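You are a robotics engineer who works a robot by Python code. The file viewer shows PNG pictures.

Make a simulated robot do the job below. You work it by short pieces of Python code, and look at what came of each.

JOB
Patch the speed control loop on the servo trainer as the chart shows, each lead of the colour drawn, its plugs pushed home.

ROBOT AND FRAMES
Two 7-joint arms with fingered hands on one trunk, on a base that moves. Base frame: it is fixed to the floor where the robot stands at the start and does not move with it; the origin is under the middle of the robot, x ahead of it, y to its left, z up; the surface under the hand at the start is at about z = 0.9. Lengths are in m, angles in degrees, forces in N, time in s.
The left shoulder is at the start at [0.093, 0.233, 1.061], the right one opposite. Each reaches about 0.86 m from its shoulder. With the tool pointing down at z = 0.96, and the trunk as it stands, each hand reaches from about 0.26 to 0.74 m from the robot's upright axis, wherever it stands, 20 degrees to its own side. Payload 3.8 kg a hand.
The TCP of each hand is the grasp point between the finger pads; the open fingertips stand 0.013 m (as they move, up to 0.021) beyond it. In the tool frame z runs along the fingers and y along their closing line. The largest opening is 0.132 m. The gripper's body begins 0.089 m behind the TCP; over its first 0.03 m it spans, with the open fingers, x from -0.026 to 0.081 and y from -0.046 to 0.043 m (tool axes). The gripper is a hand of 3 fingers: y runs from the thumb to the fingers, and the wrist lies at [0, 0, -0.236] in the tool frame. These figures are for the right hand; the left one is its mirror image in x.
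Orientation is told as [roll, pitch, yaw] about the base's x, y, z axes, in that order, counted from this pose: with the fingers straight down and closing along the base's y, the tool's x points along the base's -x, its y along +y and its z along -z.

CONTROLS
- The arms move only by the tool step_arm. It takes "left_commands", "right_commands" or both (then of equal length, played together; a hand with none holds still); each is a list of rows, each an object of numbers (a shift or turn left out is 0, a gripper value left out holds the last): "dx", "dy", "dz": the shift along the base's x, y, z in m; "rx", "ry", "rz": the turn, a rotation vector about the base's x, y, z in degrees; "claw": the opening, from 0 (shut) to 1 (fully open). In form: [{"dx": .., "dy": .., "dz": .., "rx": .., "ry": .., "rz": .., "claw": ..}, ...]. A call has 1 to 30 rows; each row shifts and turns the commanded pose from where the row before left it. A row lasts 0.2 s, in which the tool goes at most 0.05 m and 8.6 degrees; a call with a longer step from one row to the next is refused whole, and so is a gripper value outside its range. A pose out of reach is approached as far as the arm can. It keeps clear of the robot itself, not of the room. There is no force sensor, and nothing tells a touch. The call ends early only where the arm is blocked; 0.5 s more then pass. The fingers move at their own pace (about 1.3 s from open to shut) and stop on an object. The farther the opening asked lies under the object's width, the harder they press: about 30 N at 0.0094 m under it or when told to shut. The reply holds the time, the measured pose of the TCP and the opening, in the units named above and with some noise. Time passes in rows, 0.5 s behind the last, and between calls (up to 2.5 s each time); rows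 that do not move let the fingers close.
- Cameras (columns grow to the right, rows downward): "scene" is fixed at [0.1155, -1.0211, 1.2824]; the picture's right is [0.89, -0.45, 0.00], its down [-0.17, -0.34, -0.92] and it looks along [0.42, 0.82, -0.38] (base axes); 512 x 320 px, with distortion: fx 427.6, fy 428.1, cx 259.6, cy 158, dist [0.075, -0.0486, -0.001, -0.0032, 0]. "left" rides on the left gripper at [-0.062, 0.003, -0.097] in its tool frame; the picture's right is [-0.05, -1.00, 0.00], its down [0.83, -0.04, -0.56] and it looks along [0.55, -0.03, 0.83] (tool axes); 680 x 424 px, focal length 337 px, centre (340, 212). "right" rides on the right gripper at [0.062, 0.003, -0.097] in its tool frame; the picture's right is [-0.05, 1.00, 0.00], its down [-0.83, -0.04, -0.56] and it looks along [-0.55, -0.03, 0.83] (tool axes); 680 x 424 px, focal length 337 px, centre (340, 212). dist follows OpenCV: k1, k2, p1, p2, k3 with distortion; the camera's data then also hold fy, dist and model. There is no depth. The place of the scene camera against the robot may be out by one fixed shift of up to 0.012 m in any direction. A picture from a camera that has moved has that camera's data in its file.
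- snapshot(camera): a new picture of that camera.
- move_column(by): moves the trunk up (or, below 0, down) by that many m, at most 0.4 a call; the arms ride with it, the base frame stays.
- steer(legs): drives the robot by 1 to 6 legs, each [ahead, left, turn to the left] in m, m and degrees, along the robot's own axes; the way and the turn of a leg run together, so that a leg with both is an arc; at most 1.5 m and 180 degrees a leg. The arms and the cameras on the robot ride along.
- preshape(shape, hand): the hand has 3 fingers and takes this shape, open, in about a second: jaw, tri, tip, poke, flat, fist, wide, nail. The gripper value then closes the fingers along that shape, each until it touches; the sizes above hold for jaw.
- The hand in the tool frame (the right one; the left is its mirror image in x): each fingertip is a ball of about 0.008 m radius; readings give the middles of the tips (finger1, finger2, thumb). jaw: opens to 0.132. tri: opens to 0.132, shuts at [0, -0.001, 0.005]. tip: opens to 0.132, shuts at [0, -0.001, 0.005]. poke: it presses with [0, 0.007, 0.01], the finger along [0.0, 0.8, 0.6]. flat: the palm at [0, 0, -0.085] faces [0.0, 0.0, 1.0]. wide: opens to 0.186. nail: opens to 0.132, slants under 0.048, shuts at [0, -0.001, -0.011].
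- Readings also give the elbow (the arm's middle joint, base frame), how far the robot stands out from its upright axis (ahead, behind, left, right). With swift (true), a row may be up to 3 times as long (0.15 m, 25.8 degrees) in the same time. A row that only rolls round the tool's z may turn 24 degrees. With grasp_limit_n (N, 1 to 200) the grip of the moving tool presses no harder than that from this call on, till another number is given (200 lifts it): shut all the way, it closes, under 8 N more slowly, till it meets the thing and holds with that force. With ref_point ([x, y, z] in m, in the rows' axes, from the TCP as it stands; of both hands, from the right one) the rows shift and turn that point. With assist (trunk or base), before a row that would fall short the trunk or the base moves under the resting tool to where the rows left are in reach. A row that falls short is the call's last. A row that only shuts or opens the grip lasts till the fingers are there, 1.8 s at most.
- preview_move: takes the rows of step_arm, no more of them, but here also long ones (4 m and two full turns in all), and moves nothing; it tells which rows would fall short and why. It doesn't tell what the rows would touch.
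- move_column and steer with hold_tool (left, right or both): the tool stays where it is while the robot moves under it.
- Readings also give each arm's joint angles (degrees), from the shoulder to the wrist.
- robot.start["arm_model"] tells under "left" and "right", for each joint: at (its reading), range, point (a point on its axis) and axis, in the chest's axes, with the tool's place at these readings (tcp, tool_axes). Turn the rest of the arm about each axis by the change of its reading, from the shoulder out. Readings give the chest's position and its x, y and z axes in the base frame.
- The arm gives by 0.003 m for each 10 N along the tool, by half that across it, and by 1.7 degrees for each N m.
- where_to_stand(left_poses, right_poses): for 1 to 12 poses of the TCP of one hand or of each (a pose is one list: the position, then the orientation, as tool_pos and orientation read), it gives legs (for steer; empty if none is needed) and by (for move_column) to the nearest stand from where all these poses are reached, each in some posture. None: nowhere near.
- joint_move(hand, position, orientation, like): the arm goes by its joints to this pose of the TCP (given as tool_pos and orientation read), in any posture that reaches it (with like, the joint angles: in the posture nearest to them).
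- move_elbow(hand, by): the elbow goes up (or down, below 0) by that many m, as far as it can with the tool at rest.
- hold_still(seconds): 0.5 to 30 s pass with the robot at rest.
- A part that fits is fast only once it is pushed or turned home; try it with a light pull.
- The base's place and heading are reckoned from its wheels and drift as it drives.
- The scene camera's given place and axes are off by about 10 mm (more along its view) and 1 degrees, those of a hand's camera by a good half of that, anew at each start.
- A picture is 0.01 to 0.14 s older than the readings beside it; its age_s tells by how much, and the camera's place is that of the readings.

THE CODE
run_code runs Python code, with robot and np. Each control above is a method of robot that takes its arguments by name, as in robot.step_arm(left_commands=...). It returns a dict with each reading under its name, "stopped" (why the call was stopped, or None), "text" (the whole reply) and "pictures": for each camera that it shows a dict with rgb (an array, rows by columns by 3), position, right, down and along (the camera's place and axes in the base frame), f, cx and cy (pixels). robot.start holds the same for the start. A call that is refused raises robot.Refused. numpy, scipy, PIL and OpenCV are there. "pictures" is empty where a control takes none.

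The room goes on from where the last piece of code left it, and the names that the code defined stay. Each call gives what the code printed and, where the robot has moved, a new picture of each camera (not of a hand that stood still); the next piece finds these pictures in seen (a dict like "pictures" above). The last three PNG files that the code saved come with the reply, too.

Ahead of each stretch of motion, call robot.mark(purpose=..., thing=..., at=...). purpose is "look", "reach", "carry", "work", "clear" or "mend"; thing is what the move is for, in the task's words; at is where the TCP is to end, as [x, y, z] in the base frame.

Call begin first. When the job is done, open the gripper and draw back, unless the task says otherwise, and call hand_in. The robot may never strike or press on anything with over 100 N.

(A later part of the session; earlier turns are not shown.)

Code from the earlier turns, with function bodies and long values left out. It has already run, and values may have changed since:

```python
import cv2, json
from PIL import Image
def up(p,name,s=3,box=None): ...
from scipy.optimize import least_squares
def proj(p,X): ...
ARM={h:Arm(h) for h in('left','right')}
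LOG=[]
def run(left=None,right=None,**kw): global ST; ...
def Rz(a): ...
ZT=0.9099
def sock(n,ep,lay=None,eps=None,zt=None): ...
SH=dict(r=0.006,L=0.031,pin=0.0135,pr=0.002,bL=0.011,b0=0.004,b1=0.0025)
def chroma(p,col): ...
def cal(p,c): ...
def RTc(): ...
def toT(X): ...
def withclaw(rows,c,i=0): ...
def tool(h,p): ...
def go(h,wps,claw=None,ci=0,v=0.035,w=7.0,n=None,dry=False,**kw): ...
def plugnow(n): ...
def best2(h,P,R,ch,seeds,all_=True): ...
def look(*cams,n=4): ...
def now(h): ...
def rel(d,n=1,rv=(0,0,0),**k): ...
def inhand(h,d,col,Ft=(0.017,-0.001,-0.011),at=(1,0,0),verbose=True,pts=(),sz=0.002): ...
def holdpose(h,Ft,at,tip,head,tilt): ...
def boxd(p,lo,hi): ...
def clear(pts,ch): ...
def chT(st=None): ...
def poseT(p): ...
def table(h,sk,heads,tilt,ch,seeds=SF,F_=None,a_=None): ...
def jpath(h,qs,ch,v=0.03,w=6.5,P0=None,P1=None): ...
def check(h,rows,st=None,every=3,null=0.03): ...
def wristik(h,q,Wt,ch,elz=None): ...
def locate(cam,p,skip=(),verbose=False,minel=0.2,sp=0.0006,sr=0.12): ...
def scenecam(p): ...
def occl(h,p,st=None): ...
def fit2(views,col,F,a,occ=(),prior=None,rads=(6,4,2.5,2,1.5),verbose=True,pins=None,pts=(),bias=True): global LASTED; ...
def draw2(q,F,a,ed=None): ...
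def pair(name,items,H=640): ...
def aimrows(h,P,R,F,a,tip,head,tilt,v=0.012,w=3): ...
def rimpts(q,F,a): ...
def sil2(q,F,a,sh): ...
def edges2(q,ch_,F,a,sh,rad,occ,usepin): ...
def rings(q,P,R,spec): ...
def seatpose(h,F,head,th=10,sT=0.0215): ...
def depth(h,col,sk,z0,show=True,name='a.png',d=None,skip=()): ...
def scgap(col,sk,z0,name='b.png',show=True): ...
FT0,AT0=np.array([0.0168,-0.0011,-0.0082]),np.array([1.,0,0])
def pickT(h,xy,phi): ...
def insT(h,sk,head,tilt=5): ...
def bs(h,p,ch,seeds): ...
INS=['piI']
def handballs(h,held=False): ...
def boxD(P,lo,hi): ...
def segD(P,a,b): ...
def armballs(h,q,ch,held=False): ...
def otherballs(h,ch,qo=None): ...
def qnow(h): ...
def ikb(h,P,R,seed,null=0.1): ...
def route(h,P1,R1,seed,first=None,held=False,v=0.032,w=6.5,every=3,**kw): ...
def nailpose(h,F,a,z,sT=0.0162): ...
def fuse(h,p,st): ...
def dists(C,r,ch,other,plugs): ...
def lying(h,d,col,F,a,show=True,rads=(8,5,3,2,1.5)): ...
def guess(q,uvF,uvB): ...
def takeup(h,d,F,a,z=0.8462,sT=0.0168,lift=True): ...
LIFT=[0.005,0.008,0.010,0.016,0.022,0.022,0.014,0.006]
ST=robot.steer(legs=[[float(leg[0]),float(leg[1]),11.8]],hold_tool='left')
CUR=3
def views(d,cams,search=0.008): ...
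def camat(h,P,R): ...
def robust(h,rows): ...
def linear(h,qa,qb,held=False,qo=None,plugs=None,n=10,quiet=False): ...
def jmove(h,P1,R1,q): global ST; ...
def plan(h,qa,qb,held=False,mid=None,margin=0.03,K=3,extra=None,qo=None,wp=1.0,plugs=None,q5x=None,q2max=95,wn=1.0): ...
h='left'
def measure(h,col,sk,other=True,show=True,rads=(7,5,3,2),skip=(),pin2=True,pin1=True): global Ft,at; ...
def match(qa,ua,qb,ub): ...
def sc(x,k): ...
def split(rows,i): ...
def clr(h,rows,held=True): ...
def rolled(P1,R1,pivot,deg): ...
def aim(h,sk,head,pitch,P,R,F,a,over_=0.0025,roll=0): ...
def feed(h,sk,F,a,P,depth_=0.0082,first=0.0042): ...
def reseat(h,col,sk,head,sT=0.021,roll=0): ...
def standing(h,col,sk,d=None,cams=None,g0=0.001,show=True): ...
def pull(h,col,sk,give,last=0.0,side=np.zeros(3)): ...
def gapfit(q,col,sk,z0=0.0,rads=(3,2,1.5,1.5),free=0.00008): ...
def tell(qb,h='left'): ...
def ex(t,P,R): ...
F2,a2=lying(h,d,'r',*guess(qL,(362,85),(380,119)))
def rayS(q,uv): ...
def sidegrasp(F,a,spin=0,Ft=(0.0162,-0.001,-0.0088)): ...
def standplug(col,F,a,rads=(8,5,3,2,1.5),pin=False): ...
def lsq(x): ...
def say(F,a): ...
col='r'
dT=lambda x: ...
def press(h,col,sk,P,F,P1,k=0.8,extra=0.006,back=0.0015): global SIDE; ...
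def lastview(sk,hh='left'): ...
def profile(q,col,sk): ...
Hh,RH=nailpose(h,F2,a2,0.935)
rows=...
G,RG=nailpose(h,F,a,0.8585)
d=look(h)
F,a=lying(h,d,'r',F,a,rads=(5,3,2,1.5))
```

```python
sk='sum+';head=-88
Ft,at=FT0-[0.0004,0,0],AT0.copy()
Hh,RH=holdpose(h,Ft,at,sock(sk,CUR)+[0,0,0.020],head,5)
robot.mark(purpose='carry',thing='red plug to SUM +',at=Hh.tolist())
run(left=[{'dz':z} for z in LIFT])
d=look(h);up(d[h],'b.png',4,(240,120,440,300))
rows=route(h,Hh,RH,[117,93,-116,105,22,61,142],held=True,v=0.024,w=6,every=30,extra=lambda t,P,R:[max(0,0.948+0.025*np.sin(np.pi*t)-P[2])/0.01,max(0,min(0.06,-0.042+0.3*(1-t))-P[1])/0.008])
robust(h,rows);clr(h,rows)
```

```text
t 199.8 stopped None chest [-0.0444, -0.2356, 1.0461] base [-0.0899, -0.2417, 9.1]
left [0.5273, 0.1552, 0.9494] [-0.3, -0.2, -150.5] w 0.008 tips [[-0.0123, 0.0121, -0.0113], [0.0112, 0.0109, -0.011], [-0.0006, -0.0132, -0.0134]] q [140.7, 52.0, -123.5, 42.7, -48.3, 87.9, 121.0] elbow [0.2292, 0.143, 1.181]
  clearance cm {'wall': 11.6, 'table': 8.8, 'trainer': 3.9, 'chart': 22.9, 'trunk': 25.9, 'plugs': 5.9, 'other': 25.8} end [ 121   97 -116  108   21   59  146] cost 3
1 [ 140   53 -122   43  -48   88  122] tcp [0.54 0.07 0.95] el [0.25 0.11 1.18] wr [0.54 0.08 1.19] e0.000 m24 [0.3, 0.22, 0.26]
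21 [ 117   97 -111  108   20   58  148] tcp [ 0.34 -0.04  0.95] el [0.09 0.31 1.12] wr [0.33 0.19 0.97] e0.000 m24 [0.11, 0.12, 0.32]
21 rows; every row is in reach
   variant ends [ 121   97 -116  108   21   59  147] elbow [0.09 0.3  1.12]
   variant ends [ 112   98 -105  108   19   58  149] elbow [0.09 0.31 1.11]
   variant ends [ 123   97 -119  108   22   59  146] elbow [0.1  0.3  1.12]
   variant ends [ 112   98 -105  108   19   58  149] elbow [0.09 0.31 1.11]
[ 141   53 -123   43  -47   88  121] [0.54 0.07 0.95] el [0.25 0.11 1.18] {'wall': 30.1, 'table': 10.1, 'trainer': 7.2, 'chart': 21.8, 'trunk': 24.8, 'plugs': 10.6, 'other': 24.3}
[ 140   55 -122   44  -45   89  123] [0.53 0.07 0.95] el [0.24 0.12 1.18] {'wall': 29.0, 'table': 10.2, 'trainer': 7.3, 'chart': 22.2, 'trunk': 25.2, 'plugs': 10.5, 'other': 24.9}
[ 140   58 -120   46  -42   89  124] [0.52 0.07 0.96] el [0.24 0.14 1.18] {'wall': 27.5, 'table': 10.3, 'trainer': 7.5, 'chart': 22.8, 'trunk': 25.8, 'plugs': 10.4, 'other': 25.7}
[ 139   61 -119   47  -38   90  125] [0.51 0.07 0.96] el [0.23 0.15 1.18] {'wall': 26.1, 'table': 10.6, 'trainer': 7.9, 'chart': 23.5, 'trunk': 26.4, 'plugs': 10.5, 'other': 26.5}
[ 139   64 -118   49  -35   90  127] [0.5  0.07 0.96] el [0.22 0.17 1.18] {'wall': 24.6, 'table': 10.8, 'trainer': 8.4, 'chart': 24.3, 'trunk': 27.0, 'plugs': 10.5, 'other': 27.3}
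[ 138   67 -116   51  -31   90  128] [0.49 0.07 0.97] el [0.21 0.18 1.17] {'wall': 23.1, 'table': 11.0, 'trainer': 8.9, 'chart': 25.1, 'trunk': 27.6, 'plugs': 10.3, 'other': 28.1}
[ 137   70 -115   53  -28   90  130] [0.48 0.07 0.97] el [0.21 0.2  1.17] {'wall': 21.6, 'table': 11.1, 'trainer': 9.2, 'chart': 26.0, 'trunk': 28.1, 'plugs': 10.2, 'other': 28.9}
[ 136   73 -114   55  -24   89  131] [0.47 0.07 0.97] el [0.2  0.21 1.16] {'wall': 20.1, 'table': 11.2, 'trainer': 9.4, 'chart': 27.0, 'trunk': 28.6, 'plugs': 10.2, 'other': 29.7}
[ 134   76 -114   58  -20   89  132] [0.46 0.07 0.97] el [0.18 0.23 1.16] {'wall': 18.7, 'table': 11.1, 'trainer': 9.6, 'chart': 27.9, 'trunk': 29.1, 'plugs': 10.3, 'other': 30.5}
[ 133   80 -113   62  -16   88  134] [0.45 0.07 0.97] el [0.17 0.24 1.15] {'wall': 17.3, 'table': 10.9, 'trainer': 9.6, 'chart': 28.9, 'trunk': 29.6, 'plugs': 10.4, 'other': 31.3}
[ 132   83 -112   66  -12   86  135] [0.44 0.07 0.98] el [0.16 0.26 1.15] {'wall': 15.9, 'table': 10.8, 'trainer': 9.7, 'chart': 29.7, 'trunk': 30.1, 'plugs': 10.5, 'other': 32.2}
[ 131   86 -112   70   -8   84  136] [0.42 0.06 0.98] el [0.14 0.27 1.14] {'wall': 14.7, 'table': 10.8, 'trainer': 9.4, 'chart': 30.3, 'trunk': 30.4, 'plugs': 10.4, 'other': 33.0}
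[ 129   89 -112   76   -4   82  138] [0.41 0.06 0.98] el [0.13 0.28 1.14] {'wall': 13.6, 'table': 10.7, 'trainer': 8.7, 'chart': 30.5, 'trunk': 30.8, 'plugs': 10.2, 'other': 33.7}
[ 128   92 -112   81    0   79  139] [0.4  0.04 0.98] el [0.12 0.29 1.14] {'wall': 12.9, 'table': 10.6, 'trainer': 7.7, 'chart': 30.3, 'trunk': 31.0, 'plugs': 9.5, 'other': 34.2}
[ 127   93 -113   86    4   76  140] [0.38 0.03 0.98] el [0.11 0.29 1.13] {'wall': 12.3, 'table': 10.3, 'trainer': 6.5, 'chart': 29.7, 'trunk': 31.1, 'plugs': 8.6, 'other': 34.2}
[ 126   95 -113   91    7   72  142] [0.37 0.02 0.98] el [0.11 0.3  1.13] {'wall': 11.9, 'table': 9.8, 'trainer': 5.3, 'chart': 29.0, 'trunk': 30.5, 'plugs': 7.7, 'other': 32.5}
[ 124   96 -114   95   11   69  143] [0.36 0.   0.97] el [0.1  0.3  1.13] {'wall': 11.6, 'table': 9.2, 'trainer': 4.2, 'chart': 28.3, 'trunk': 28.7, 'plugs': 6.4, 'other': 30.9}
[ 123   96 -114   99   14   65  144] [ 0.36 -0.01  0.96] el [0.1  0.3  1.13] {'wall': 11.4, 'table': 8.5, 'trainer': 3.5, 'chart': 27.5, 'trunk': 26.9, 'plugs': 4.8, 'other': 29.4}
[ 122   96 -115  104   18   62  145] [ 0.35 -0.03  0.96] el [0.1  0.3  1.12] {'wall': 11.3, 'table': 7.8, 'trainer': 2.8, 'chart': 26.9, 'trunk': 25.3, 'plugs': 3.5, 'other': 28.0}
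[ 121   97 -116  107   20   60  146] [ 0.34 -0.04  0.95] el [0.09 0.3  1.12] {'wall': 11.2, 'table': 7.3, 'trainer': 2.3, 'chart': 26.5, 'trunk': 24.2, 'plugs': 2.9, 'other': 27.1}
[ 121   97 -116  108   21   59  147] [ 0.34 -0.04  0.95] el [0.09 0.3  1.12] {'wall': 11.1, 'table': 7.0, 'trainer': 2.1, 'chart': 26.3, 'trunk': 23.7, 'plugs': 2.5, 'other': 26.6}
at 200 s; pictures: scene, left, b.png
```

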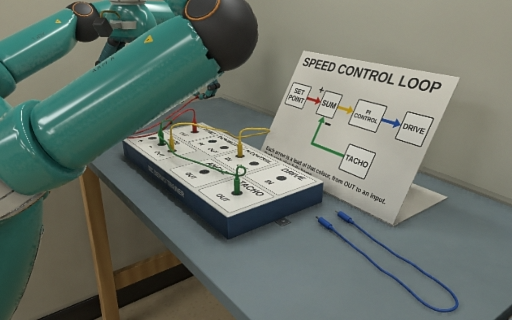

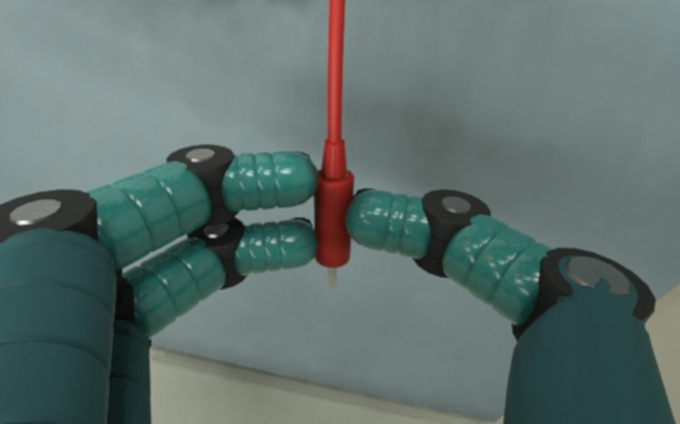

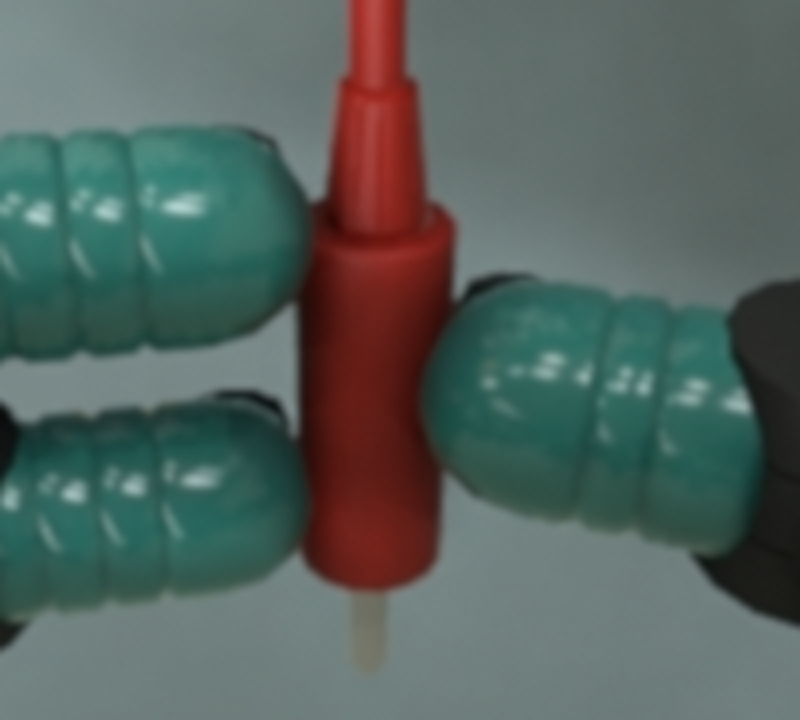

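```python
run(left=rows)
d,P,R,F,a=measure(h,col,sk);up(d['right'],'c.png',5,(360,200,600,370));up(d[h],'b.png',2)
```

```text
t 204.2 stopped None chest [-0.0437, -0.2348, 1.0456] base [-0.0899, -0.2417, 9.1]
left [0.3411, 0.007, 0.9503] [0.2, -84.7, -78.9] w 0.0073 tips [[-0.0118, 0.0114, -0.0123], [0.0112, 0.0109, -0.011], [-0.0002, -0.0127, -0.0131]] q [119.3, 97.0, -114.1, 108.0, 20.4, 58.4, 147.1] elbow [0.0478, 0.3132, 1.1199]
   left ['sum+', 'dI', 'dO', 'piO'] nudge [-0.1  0.   0.2] [ 0.09 -0.02  0.03] rms px 0.14
F [0.3381 0.0164 0.9345] a [-0.0485  0.148  -0.9878] n [47, 45] cost 32.0 sd [0.05 0.13 0.1  0.09 0.13] bias [-0.82  0.04]
tip-hole mm [-1.6  2.  20.2] axis at panel [-2.6  5. ] gap 34.0 lean [-2.8  8.5] | in hand [16.6 -1.5 -8.8] [ 0.998 -0.019 -0.063]
at 204 s; pictures: scene, left, a.png, c.png, b.png
```

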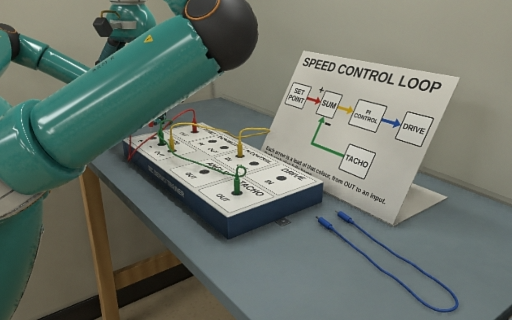

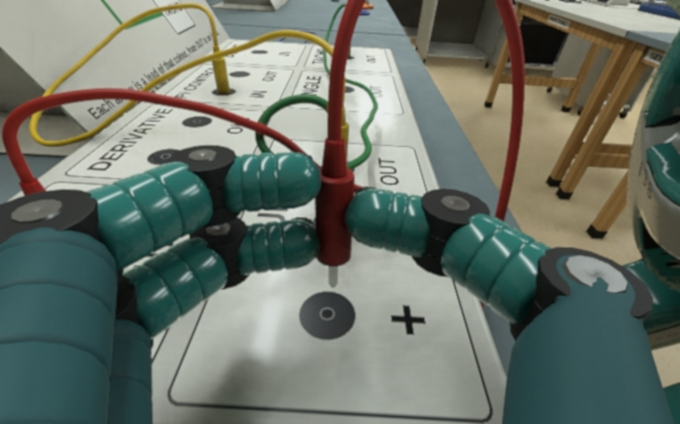

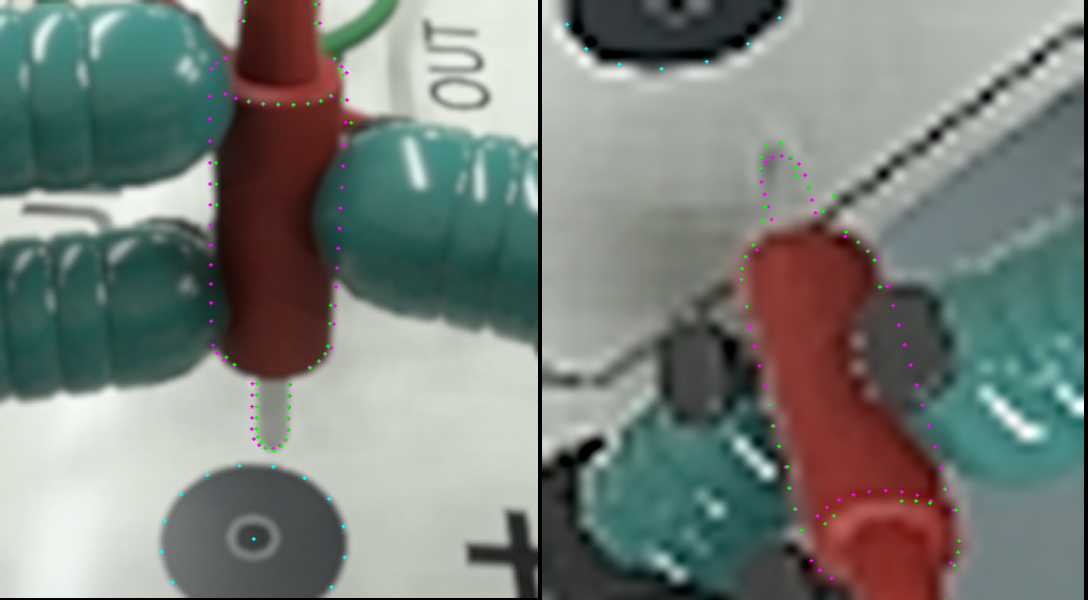

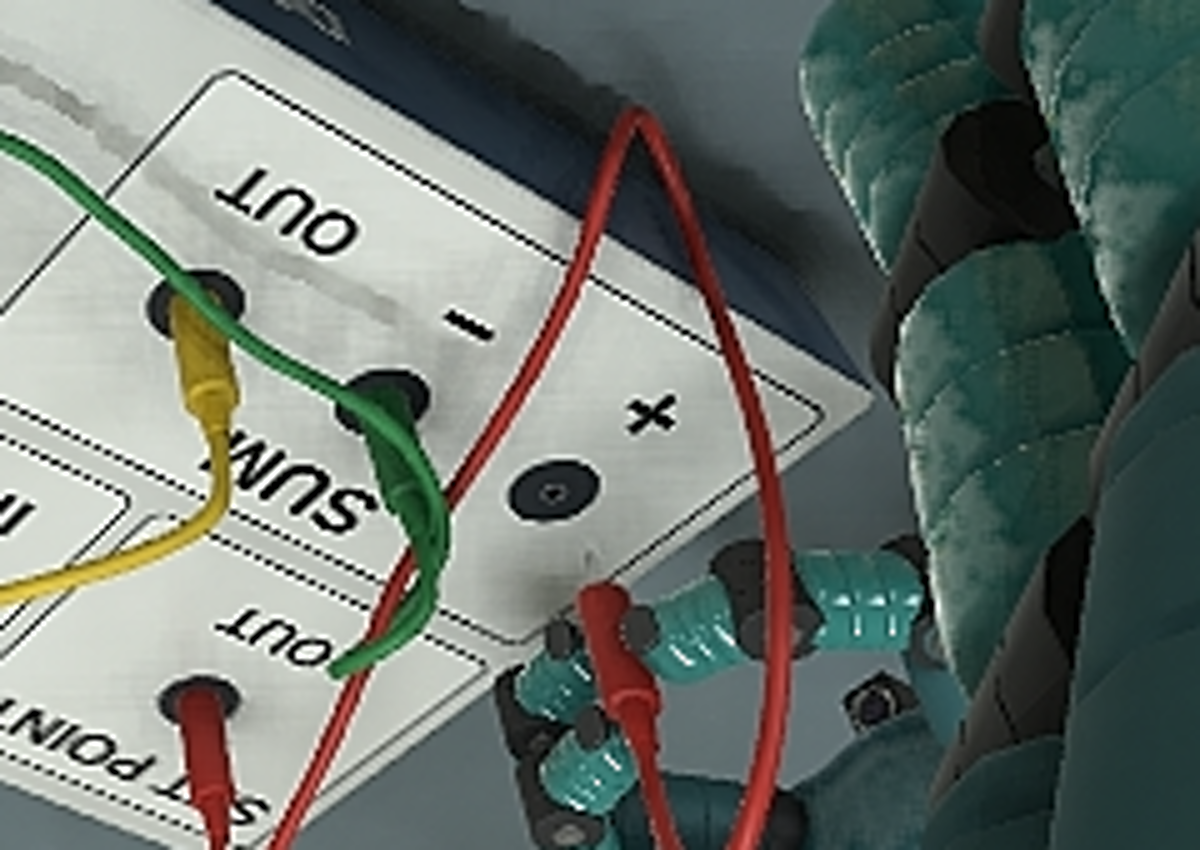

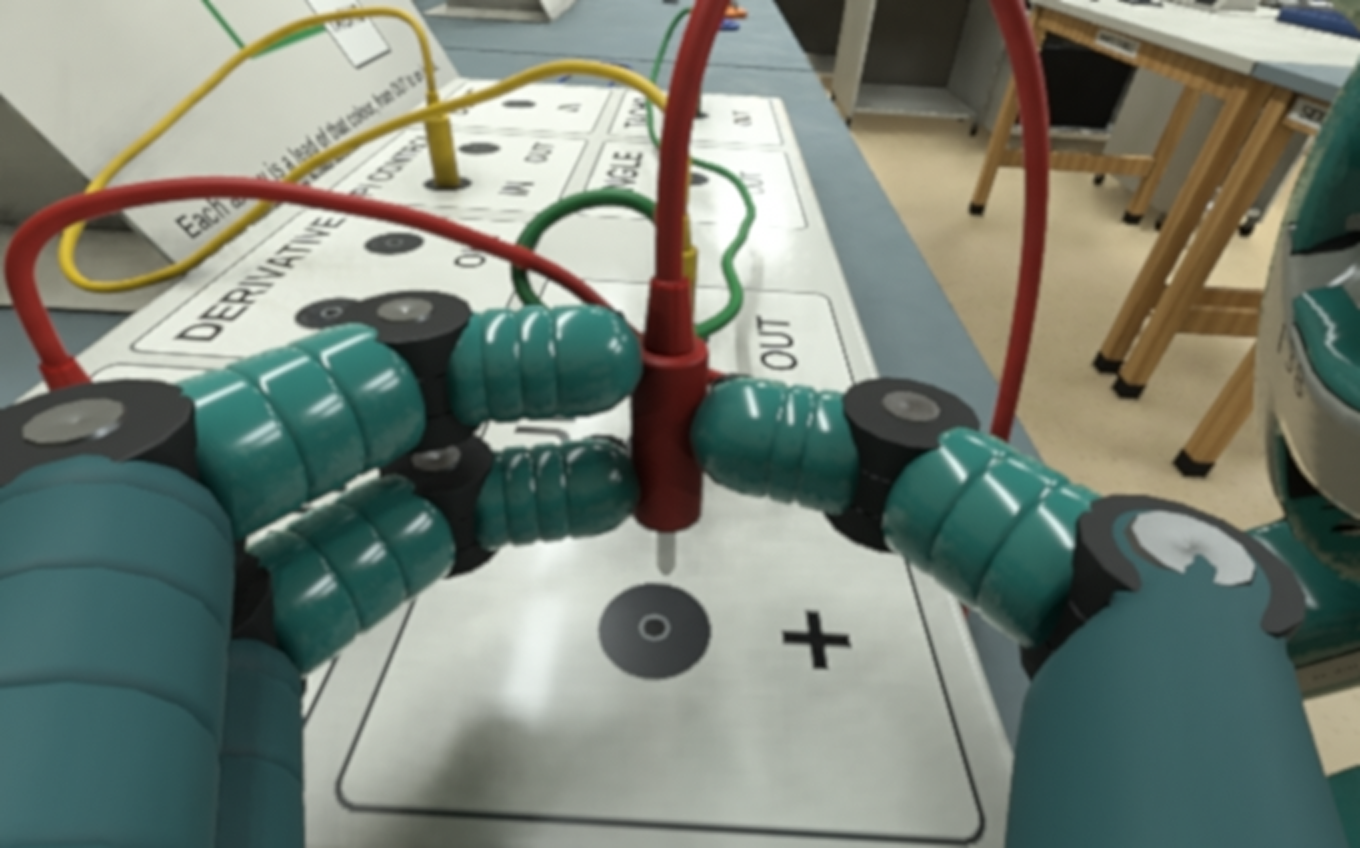

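```python
run(left=aim(h,sk,head,2.5,P,R,F,a))
d,P,R,F,a=measure(h,col,sk,pin2=False,rads=(5,3,2))
```

```text
t 205.6 stopped None chest [-0.0438, -0.2348, 1.0456] base [-0.0899, -0.2417, 9.1]
left [0.3407, 0.006, 0.9326] [20.5, -87.2, -99.2] w 0.0069 tips [[-0.0121, 0.0114, -0.0105], [0.0112, 0.0109, -0.011], [-0.0002, -0.0127, -0.0131]] q [114.8, 94.5, -113.7, 106.5, 24.2, 60.3, 140.2] elbow [0.0573, 0.3111, 1.1117]
   left ['sum+', 'dI', 'dO', 'piO'] nudge [ 0.2 -1.  -0.1] [ 0.04 -0.07 -0.05] rms px 0.07
F [0.3388 0.0147 0.9173] a [-0.0484  0.1197 -0.9916] n [40, 34] cost 22.6 sd [0.08 0.16 0.1  0.13 0.16] bias [-1.23  0.06]
tip-hole mm [-1.  -0.2  2.9] axis at panel [-1.1  0.2] gap 16.8 lean [-2.8  6.9] | in hand [16.7 -1.8 -8.8] [ 0.996 -0.041 -0.081]
at 206 s; pictures: scene, left, a.png
```

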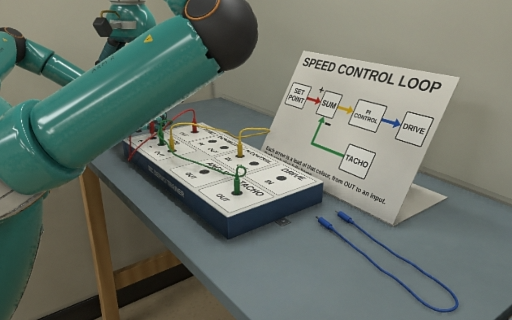

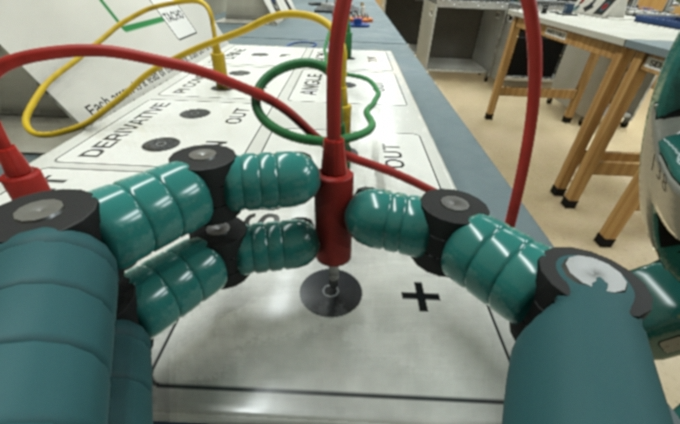

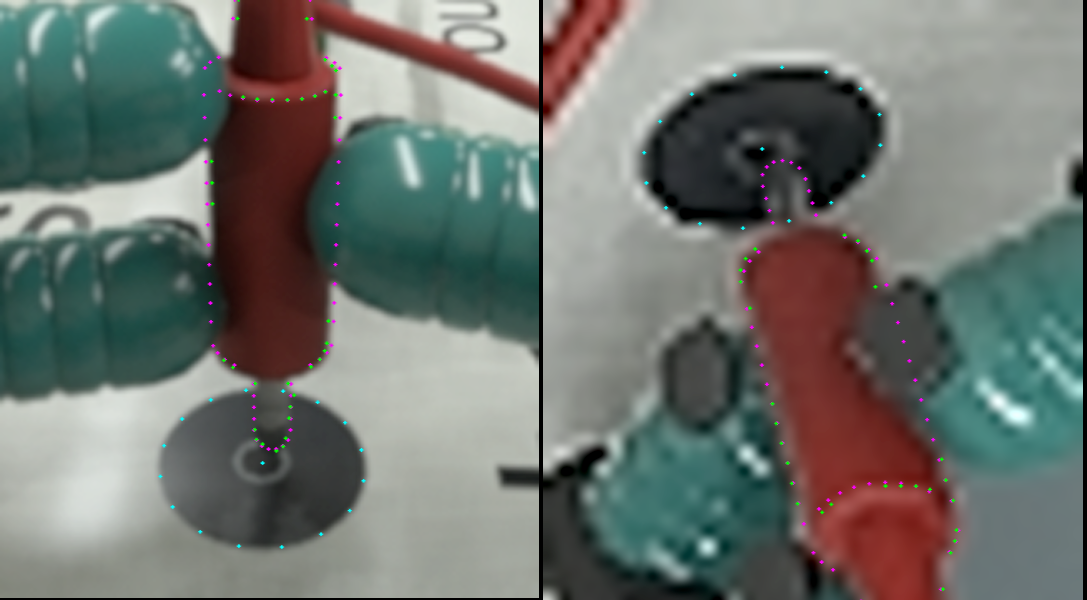

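```python
THING='red plug into SUM +'
feed(h,sk,F,a,P)
d,P,R,F,a=measure(h,col,sk,pin2=False,pin1=False,rads=(6,4,3,2))
```

```text
lean 7.4 back 3.3
t 207.3 stopped None chest [-0.044, -0.235, 1.0457] base [-0.0899, -0.2417, 9.1]
left [0.3419, 0.0071, 0.9249] [20.8, -87.3, -99.5] w 0.0051 tips [[-0.0114, 0.0097, -0.0102], [0.0123, 0.0103, -0.0117], [-0.0002, -0.0119, -0.0114]] q [113.3, 93.7, -113.7, 105.4, 24.6, 61.2, 138.9] elbow [0.06, 0.3072, 1.1097]
   left ['sum+', 'dI', 'dO'] nudge [ 0.  -0.2 -0.6] [ 0.03 -0.09 -0.02] rms px 0.07
F [0.3397 0.0168 0.9084] a [-0.0193  0.0877 -0.996 ] n [27, 26] cost 13.6 sd [0.15 0.3  0.11 0.17 0.29] bias [-0.31  0.16]
tip-hole mm [ 0.4  1.5 -6. ] axis at panel [0.5 1. ] gap 7.9 lean [-1.1  5. ] | in hand [16.2 -1.2 -8.3] [ 0.999 -0.019 -0.046]
at 207 s; pictures: scene, left, a.png
```

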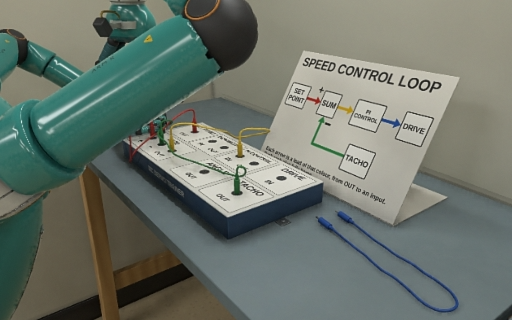

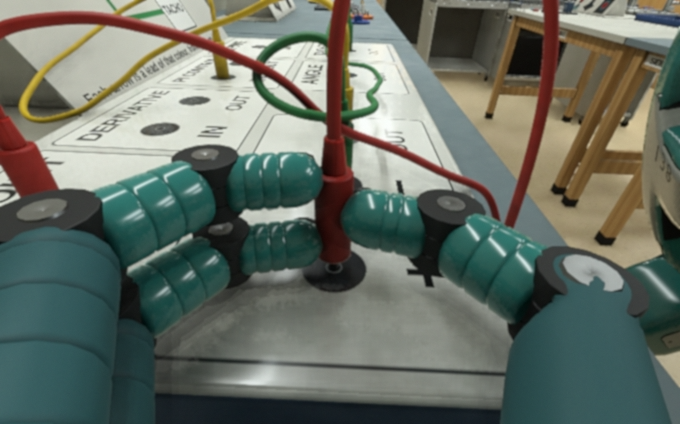

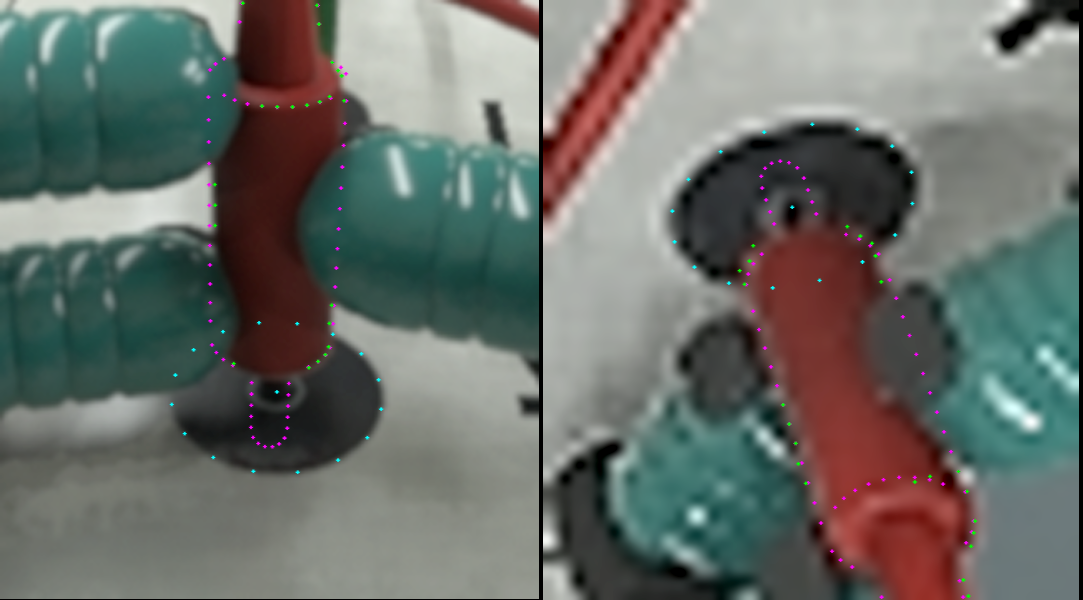

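```python
d,P,R,F,P1=reseat(h,col,sk,head,sT=0.0225,roll=2)
```

```text
t 208.4 stopped None chest [-0.0438, -0.2348, 1.0456] base [-0.0899, -0.2417, 9.1]
left [0.3412, 0.0083, 0.9214] [19.7, -87.2, -98.3] w 0.0172 tips [[-0.012, 0.0172, -0.011], [0.0132, 0.0166, -0.0094], [0.0002, -0.0193, -0.0125]] q [113.2, 93.7, -113.8, 105.2, 24.5, 61.2, 138.7] elbow [0.0612, 0.3099, 1.1055]
gap 7.8 mm n 55 in hand [14.1 -1.7 -7.3] sockets ['sum+', 'dI', 'dO']
t 209.7 stopped None chest [-0.0437, -0.2348, 1.0453] base [-0.0899, -0.2417, 9.1]
left [0.342, 0.0071, 0.9296] [12.6, -80.1, -91.1] w 0.0174 tips [[-0.012, 0.0172, -0.011], [0.0132, 0.0166, -0.0094], [0.0002, -0.0193, -0.0125]] q [121.7, 96.2, -117.4, 108.1, 17.3, 55.5, 145.8] elbow [0.0463, 0.3084, 1.1223]
gap 9.0 mm n 53 in hand [21.8 -2.2 -8.9] sockets ['sum+', 'dI', 'dO', 'piO']
to go [-0.8  1.3  0.5]
at 210 s; pictures: scene, left, a.png
```

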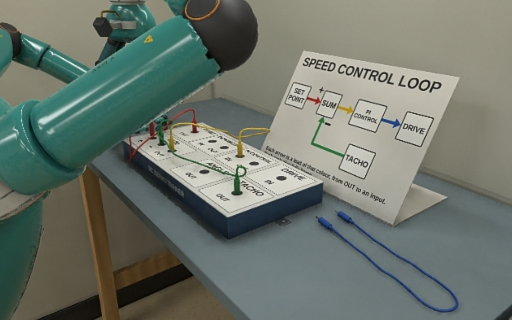

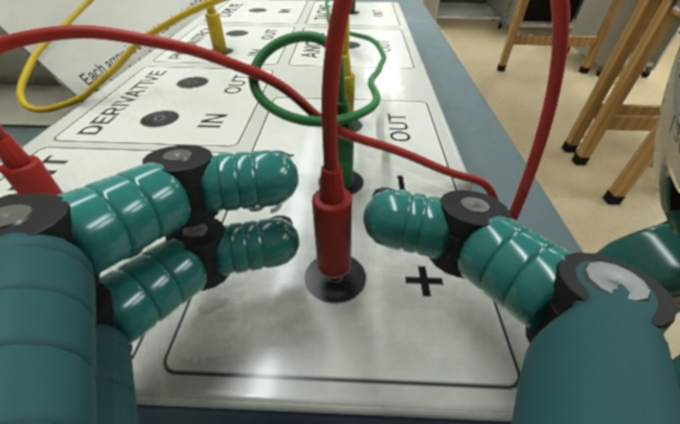

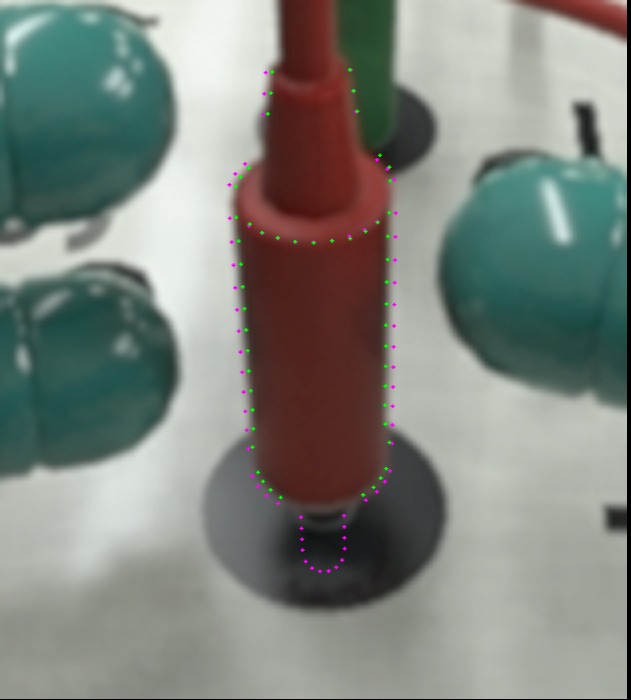

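```python
def fitz(q,col,X,z0,occ=(),rads=(9,6,4,2.5,2)):
    global LASTED
    c=chroma(q,col);dn=np.array([0,0,-1.]);x=np.array([z0*1000,0.,0.])
    for rad in rads:
        s_=np.cross([0,0,1.],q['position']-X);s_/=np.linalg.norm(s_);Fz=lambda x:X+[0,0,x[0]/1000]+s_*x[2]/1000
        E,nn,W=edges2(q,c,Fz(x),dn,SH,rad,occ,False)
        def rs(x):
            Pp,_,_,kind=sil2(q,Fz(x),dn,SH);return np.r_[(((proj(q,Pp)-E)*nn).sum(1)+x[1]*(kind==0))*W/0.4,x[1]/1.0,x[2]/0.3]
        x=least_squares(rs,x,loss='soft_l1').x
    LASTED=[(E,nn,W)];return X+[0,0,x[0]/1000],x
def depth(h,col,sk,z0,show=True,name='a.png',d=None,skip=()):
    """gap under a plug that stands upright in its socket"""
    d=d or look(h);q,o=locate(h,d[h],skip=[k for k in skip if k!=sk]);X=sock(sk,CUR);dn=np.array([0,0,-1.])
    F,x=fitz(q,col,X,z0,occl(h,d[h],d['st']))
    P,R=tool(h,d[h]);sh=q['position']-cal(d[h],h)['position']
    print('gap %.1f mm'%((F[2]-ZT)*1000),x[1:].round(2),'n',int((LASTED[0][2]>0).sum()),'in hand',(R.T@(F-P-sh)*1000).round(1),'sockets',list(o))
    if show: pair(name,[(q,F-dn*.012,draw2(q,F,dn,LASTED[0]),0.03*337/np.linalg.norm(F-q['position']))],700)
    return d,P+sh,R,F
for c_,s_ in(('y','sumO'),('g','sum-'),('g','tac'),('r','set')):
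    print(s_,end=' ');depth('left',c_,s_,0.0,show=False,d=lastview(s_),skip=INS)
d,P,R,F=depth(h,col,sk,0.0075,skip=INS);P1,R1=seatpose(h,F,head,sT=0.0225);P1,R1=rolled(P1,R1,F+[0,0,0.0225],2);print('to go',((P1-P)*1000).round(1))
```

```text
sumO gap 2.3 mm [-1.27 -0.38] n 51 in hand [22.5 -0.5 -6.5] sockets ['sumO', 'dO', 'piO', 'drv']
sum- gap 2.1 mm [-1.53 -0.54] n 51 in hand [23.4 -1.3 -7.3] sockets ['sum-', 'dI', 'piO', 'drv', 'ang']
tac gap 1.4 mm [-1.52 -0.34] n 49 in hand [22.7 -3.8 -3.2] sockets ['tac']
set gap 2.2 mm [-1.68 -0.05] n 51 in hand [23.  -0.1 -6.9] sockets ['set', 'dI', 'dO']
gap 9.4 mm [-1.48 -0.81] n 51 in hand [21.1 -2.6 -7.1] sockets ['sum+', 'dI', 'dO', 'piO', 'drv']
to go [-0.8 -0.6  0.9]
at 210 s; pictures: a.png
```

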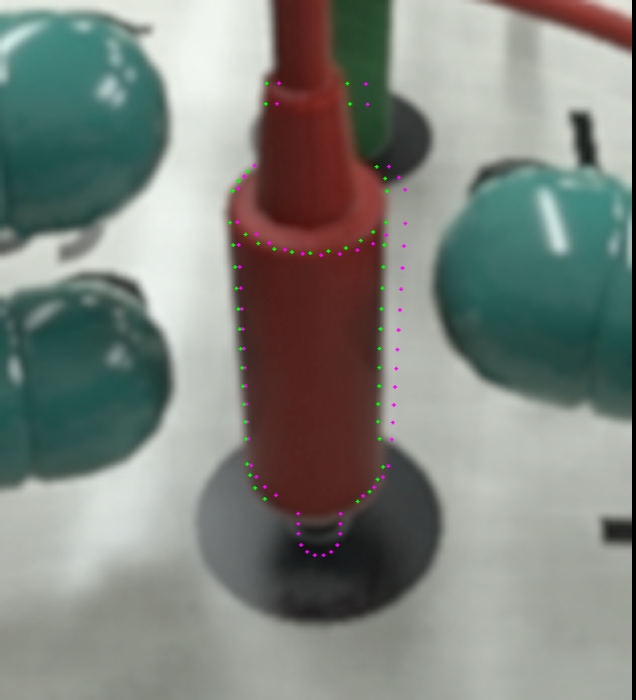

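```python
Fq=F-[0,0,0.0012];P1b=P+np.array([-0.0009,-0.0003,0.0])
d,P,R,F,give=press(h,col,sk,P,Fq,P1b,k=1.0,extra=0.0065)
F_,a=standing(h,col,sk);print(ST['left_fingertips'],P)
```

```text
t 211.1 stopped None chest [-0.0437, -0.2348, 1.0453] base [-0.0899, -0.2417, 9.1]
left [0.3397, 0.0071, 0.9281] [12.9, -80.3, -91.3] w 0.0062 tips [[-0.0125, 0.0102, -0.0121], [0.012, 0.0116, -0.0113], [0.0002, -0.0107, -0.0131]] q [121.7, 96.4, -117.4, 108.4, 17.3, 55.4, 145.7] elbow [0.0504, 0.3084, 1.1232]
t 212.7 stopped None chest [-0.0453, -0.2355, 1.0462] base [-0.09, -0.2417, 9.1]
left [0.3404, 0.0075, 0.9211] [15.0, -80.3, -93.7] w 0.0055 tips [[-0.0125, 0.0102, -0.0121], [0.012, 0.0116, -0.0113], [0.0002, -0.0107, -0.0131]] q [120.0, 95.6, -117.1, 107.6, 18.0, 55.9, 143.7] elbow [0.0528, 0.3074, 1.1211]
gap 0.6 mm [-0.7  -0.05] n 20 in hand [21.9 -1.  -6.9] sockets ['sum+', 'dI', 'dO', 'piO']
give 7.6 mm
F [0.3391 0.017  0.9012] a [ 0.0011  0.0258 -0.9997] n [20, 25] cost 10.4 sd [0.09 0.21 0.19 0.18 0.23] bias [-0.83  0.06]
gap 0.7 lean [0.1 1.5] foot off [0.1 0.5]
[[-0.0125, 0.0102, -0.0121], [0.012, 0.0116, -0.0113], [0.0002, -0.0107, -0.0131]] [0.3412 0.0063 0.9216]
at 213 s; pictures: scene, left, a.png
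```

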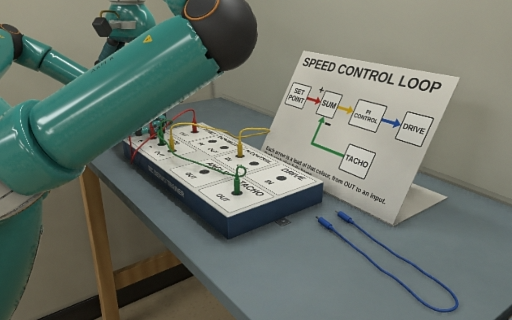

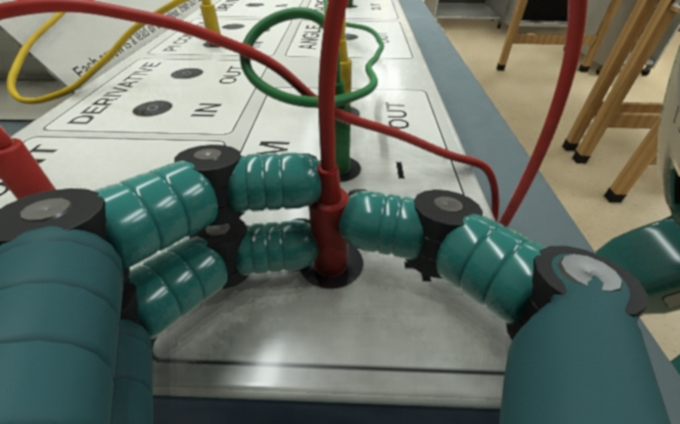

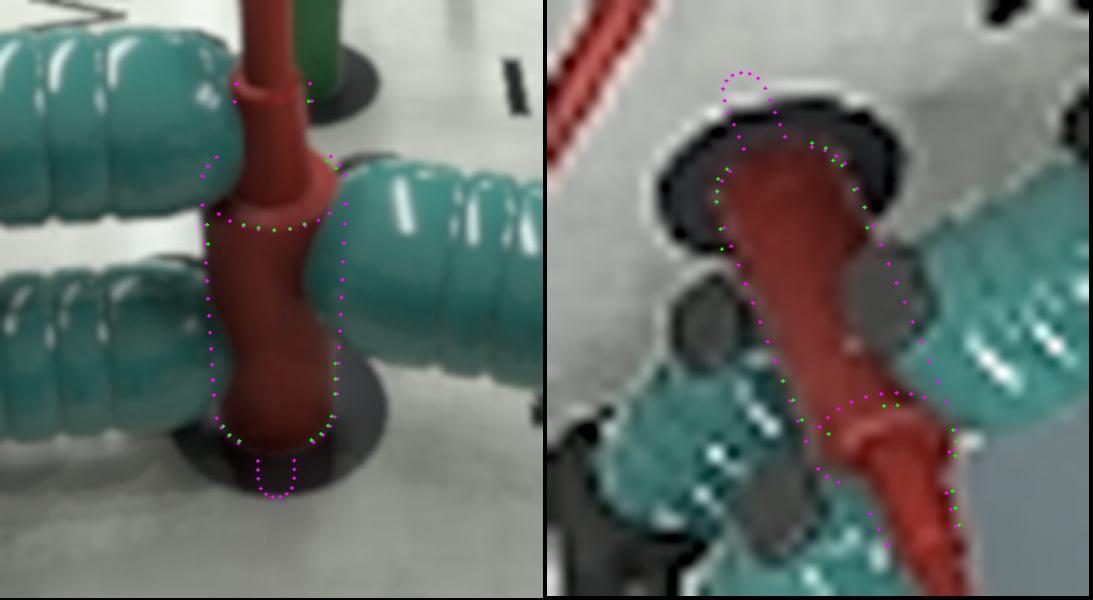

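```python
d,P,R,F=pull(h,col,sk,give,0.001,side=SIDE)
F,a=standing(h,col,sk,g0=0)
q,o=locate('left',d['left'],skip=INS,sp=0.002);print('foot %.2f shoulder %.2f'%profile(q,col,sk))
```

```text
t 213.1 stopped None chest [-0.0454, -0.2355, 1.0462] base [-0.09, -0.2417, 9.1]
left [0.3404, 0.0073, 0.9209] [15.3, -80.2, -93.9] w 0.0055 tips [[-0.0125, 0.0102, -0.0121], [0.012, 0.0116, -0.0113], [0.0002, -0.0107, -0.0131]] q [120.0, 95.5, -117.1, 107.7, 18.0, 55.8, 143.6] elbow [0.0528, 0.3074, 1.1211]
t 214.2 stopped None chest [-0.0447, -0.2355, 1.0453] base [-0.0899, -0.2416, 9.1]
left [0.3418, 0.0067, 0.9232] [12.4, -80.1, -90.8] w 0.0059 tips [[-0.0128, 0.0101, -0.0113], [0.0119, 0.0115, -0.0095], [0.0003, -0.0129, -0.012]] q [120.6, 96.1, -116.9, 108.2, 17.4, 55.3, 145.0] elbow [0.0492, 0.3057, 1.1198]
gap 1.6 mm [-0.83 -0.13] n 26 in hand [22.8 -1.6 -6.5] sockets ['sum+', 'dI', 'dO', 'piO']
t 215.3 stopped None chest [-0.045, -0.2359, 1.0455] base [-0.0899, -0.2417, 9.1]
left [0.342, 0.0053, 0.9253] [12.8, -80.1, -91.5] w 0.0241 tips [[-0.0118, 0.0199, -0.0106], [0.0125, 0.0208, -0.0112], [-0.0009, -0.0217, -0.0117]] q [120.7, 96.0, -116.8, 108.2, 17.5, 55.3, 145.1] elbow [0.0484, 0.3081, 1.1207]
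gap 2.1 mm [-1.32 -0.34] n 51 in hand [24.6 -1.4 -7.7] sockets ['sum+', 'dI', 'dO', 'piO']
F [0.3392 0.0167 0.9016] a [-0.0173  0.0431 -0.9989] n [51, 49] cost 26.5 sd [0.1  0.21 0.15 0.2  0.19] bias [-1.36 -0.14]
gap 1.1 lean [-1.   2.5] foot off [0.2 0.1]
foot 1.10 shoulder 30.70
at 215 s; pictures: scene, left, b.png, a.png
```

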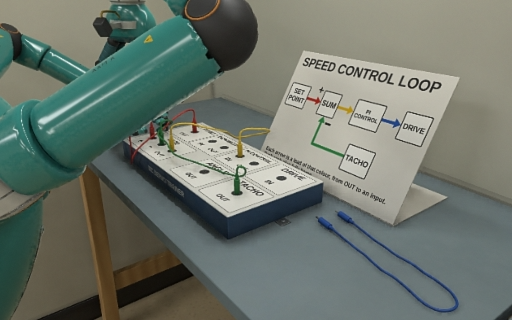

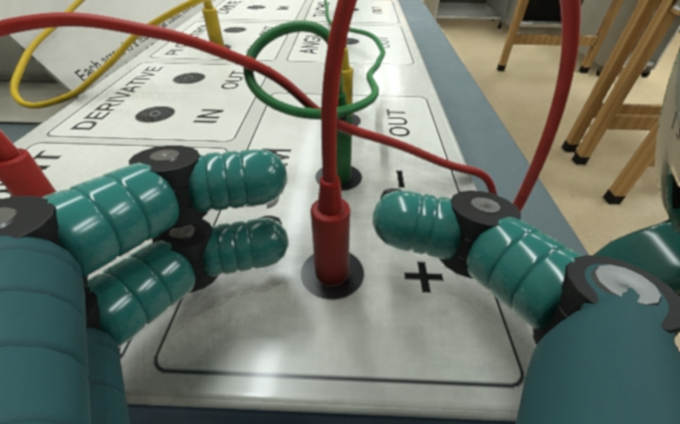

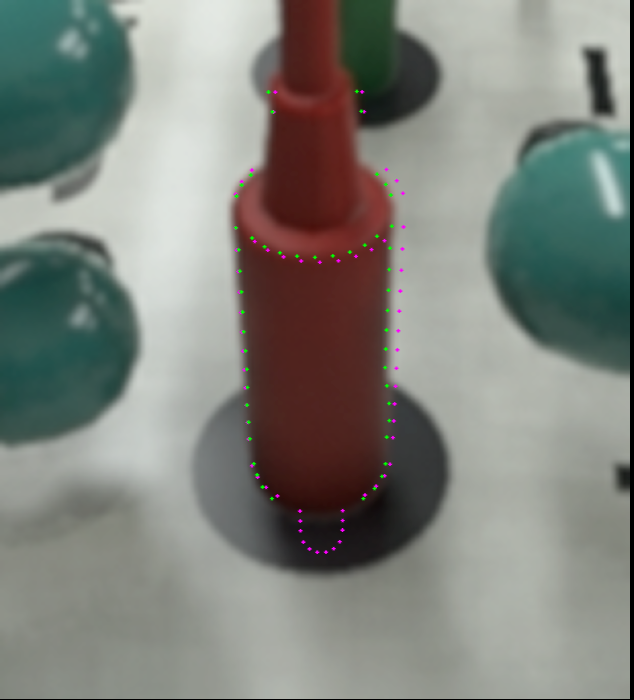

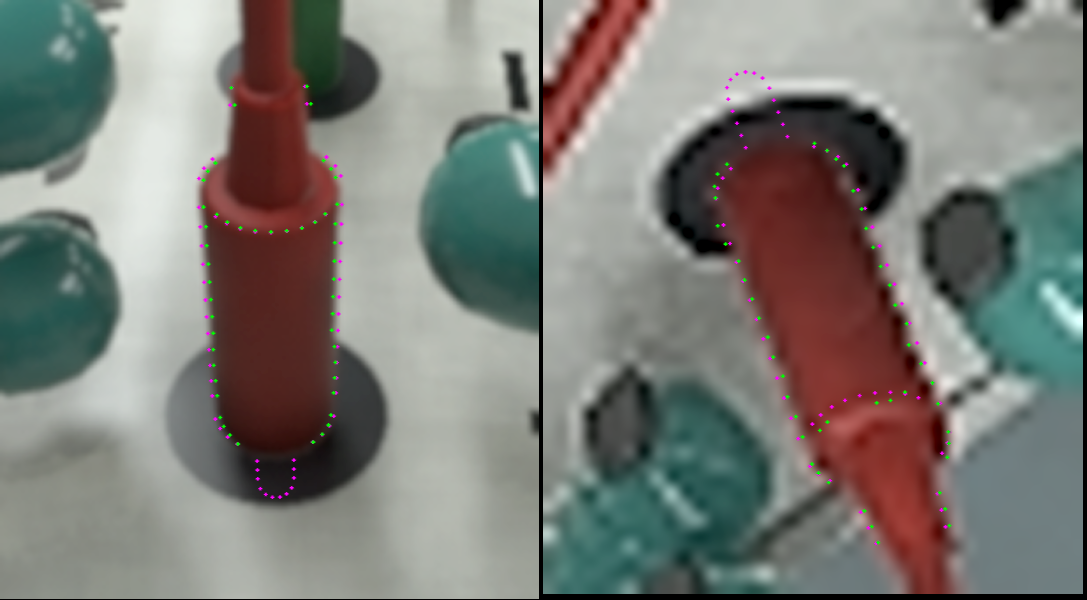

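```python
rs_=[dd for dd in LOG if 'right' in dd][-2:]
u=proj(locate('right',rs_[1]['right'])[0],sock(sk,CUR)+[0,0,.02]).round().astype(int);box=(u[0]-22,u[1]-26,u[0]+22,u[1]+30)
ims=[cv2.resize(np.ascontiguousarray(dd['right']['rgb'][box[1]:box[3],box[0]:box[2]]),None,fx=12,fy=12,interpolation=cv2.INTER_CUBIC) for dd in rs_]
for im in ims:
    im[::60,:]=(0,255,255);im[:,::60]=(0,255,255)
Image.fromarray(np.hstack(ims)).save('a.png')
qR=locate('right',rs_[1]['right'])[0];X=sock(sk,CUR)+[0,0,.028];print('px per mm up',(proj(qR,X+[0,0,.001])-proj(qR,X))*12,'per mm toward heading',(proj(qR,X+RTc()@[0,-.001,0])-proj(qR,X))*12)
```

```text
px per mm up [3.4999 8.4559] per mm toward heading [-7.4276 -3.7151]
at 215 s; pictures: a.png
```

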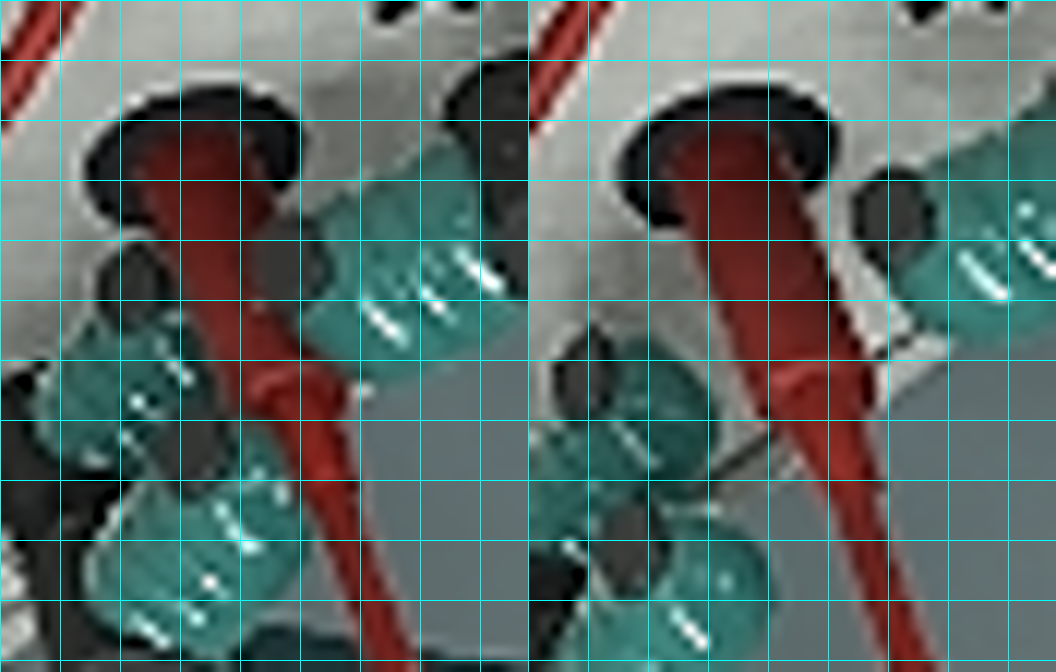

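```python
INS.append('sum+')
print(ARM['right'].lo,ARM['right'].hi,qnow('right'))
Fb2,ab2=plugnow('b2');Fb1,ab1=plugnow('b1')
for nm,(F_,a_) in(('b2',(Fb2,ab2)),('b1',(Fb1,ab1))):
    G_,R_=nailpose('right',F_,a_,0.8462)
    for s_ in([118,68,-87,78,102,-84,-143],[118,68,-87,78,-78,84,37]):
        s,q_,el=best2('right',*poseT((G_,R_)),chT(),[s_]);print(nm,toT(G_).round(3),round(s,1),q_.round(),np.round(el,2))
for sk_ in('piO','drv'):
  for hd in(75,90,100):
    for s_ in([121,58,-119,74,35,66,146],[121,58,-119,74,-145,-66,-34],[121,58,-119,74,160,-66,-34]):
        s,q_,el=best2('right',*insT('right',sk_,hd),chT(),[s_]);print(sk_,hd,round(s,1),q_.round(),np.round(el,2))
d=look('right','scene',n=8);up(d['right'],'c.png',2);up(d['scene'],'b.png',5,(200,140,470,320))
```

```text
[ -66.  -23. -147.    2. -164. -115. -172.] [170. 147. 147. 144. 164. 115. 172.] [ 144.9   62.3  -60.6  113.7  131.3 -106.9  -31.8]
b2 [ 0.492 -0.564  0.846] 24.1 [ 109.   70.  -73.   70.   95.  -91. -148.] [ 0.21 -0.66  1.08]
b2 [ 0.492 -0.564  0.846] 37.0 [ 129.   70. -110.   70.  -65.   76.   28.] [ 0.21 -0.64  1.14]
b1 [ 0.445 -0.557  0.846] 31.0 [ 118.   79.  -89.   86.  103.  -83. -141.] [ 0.18 -0.69  1.11]
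b1 [ 0.445 -0.557  0.846] 38.1 [ 131.   78. -109.   86.  -70.   75.   37.] [ 0.18 -0.67  1.15]
piO 75 35.2 [ 115.   78. -108.   98.   39.   41.  137.] [ 0.18 -0.69  1.09]
piO 75 28.1 [ 122.   76. -119.   98. -133.  -44.  -49.] [ 0.19 -0.68  1.11]
piO 75 17.5 [ 65.  66. -32.  97. 146. -39.  14.] [ 0.14 -0.7   0.93]
piO 90 27.1 [ 120.   69. -117.   81.   32.   63.  145.] [ 0.21 -0.65  1.1 ]
piO 90 20.7 [ 125.   67. -126.   81. -141.  -66.  -39.] [ 0.22 -0.64  1.12]
piO 90 12.4 [ 74.  61. -37.  81. 152. -61.   7.] [ 0.18 -0.67  0.93]
piO 100 24.3 [ 122.   61. -123.   69.   32.   78.  147.] [ 0.24 -0.61  1.1 ]
piO 100 18.3 [ 124.   59. -129.   68. -143.  -80.  -36.] [ 0.24 -0.6   1.1 ]
piO 100 14.4 [ 79.  54. -37.  68. 150. -78.   6.] [ 0.2  -0.64  0.93]
drv 75 29.4 [ 115.   85. -114.   90.   33.   56.  143.] [ 0.15 -0.71  1.1 ]
drv 75 21.5 [ 121.   83. -122.   90. -143.  -57.  -41.] [ 0.15 -0.71  1.11]
drv 75 16.2 [ 55.  68. -18.  89. 148. -55.  11.] [ 0.1  -0.72  0.92]
drv 90 25.3 [ 119.   74. -121.   72.   30.   77.  147.] [ 0.19 -0.67  1.1 ]
drv 90 17.8 [ 122.   73. -128.   72. -146.  -79.  -36.] [ 0.2  -0.67  1.11]
drv 90 15.0 [ 67.  61. -22.  71. 147. -78.   8.] [ 0.15 -0.68  0.92]
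drv 100 22.6 [ 117.   66. -121.   58.   28.   91.  149.] [ 0.22 -0.64  1.08]
drv 100 16.9 [ 120.   64. -129.   58. -147.  -93.  -33.] [ 0.23 -0.63  1.09]
drv 100 14.7 [ 77.  58. -30.  58. 149. -92.   3.] [ 0.19 -0.66  0.94]
at 215 s; pictures: c.png, b.png
```

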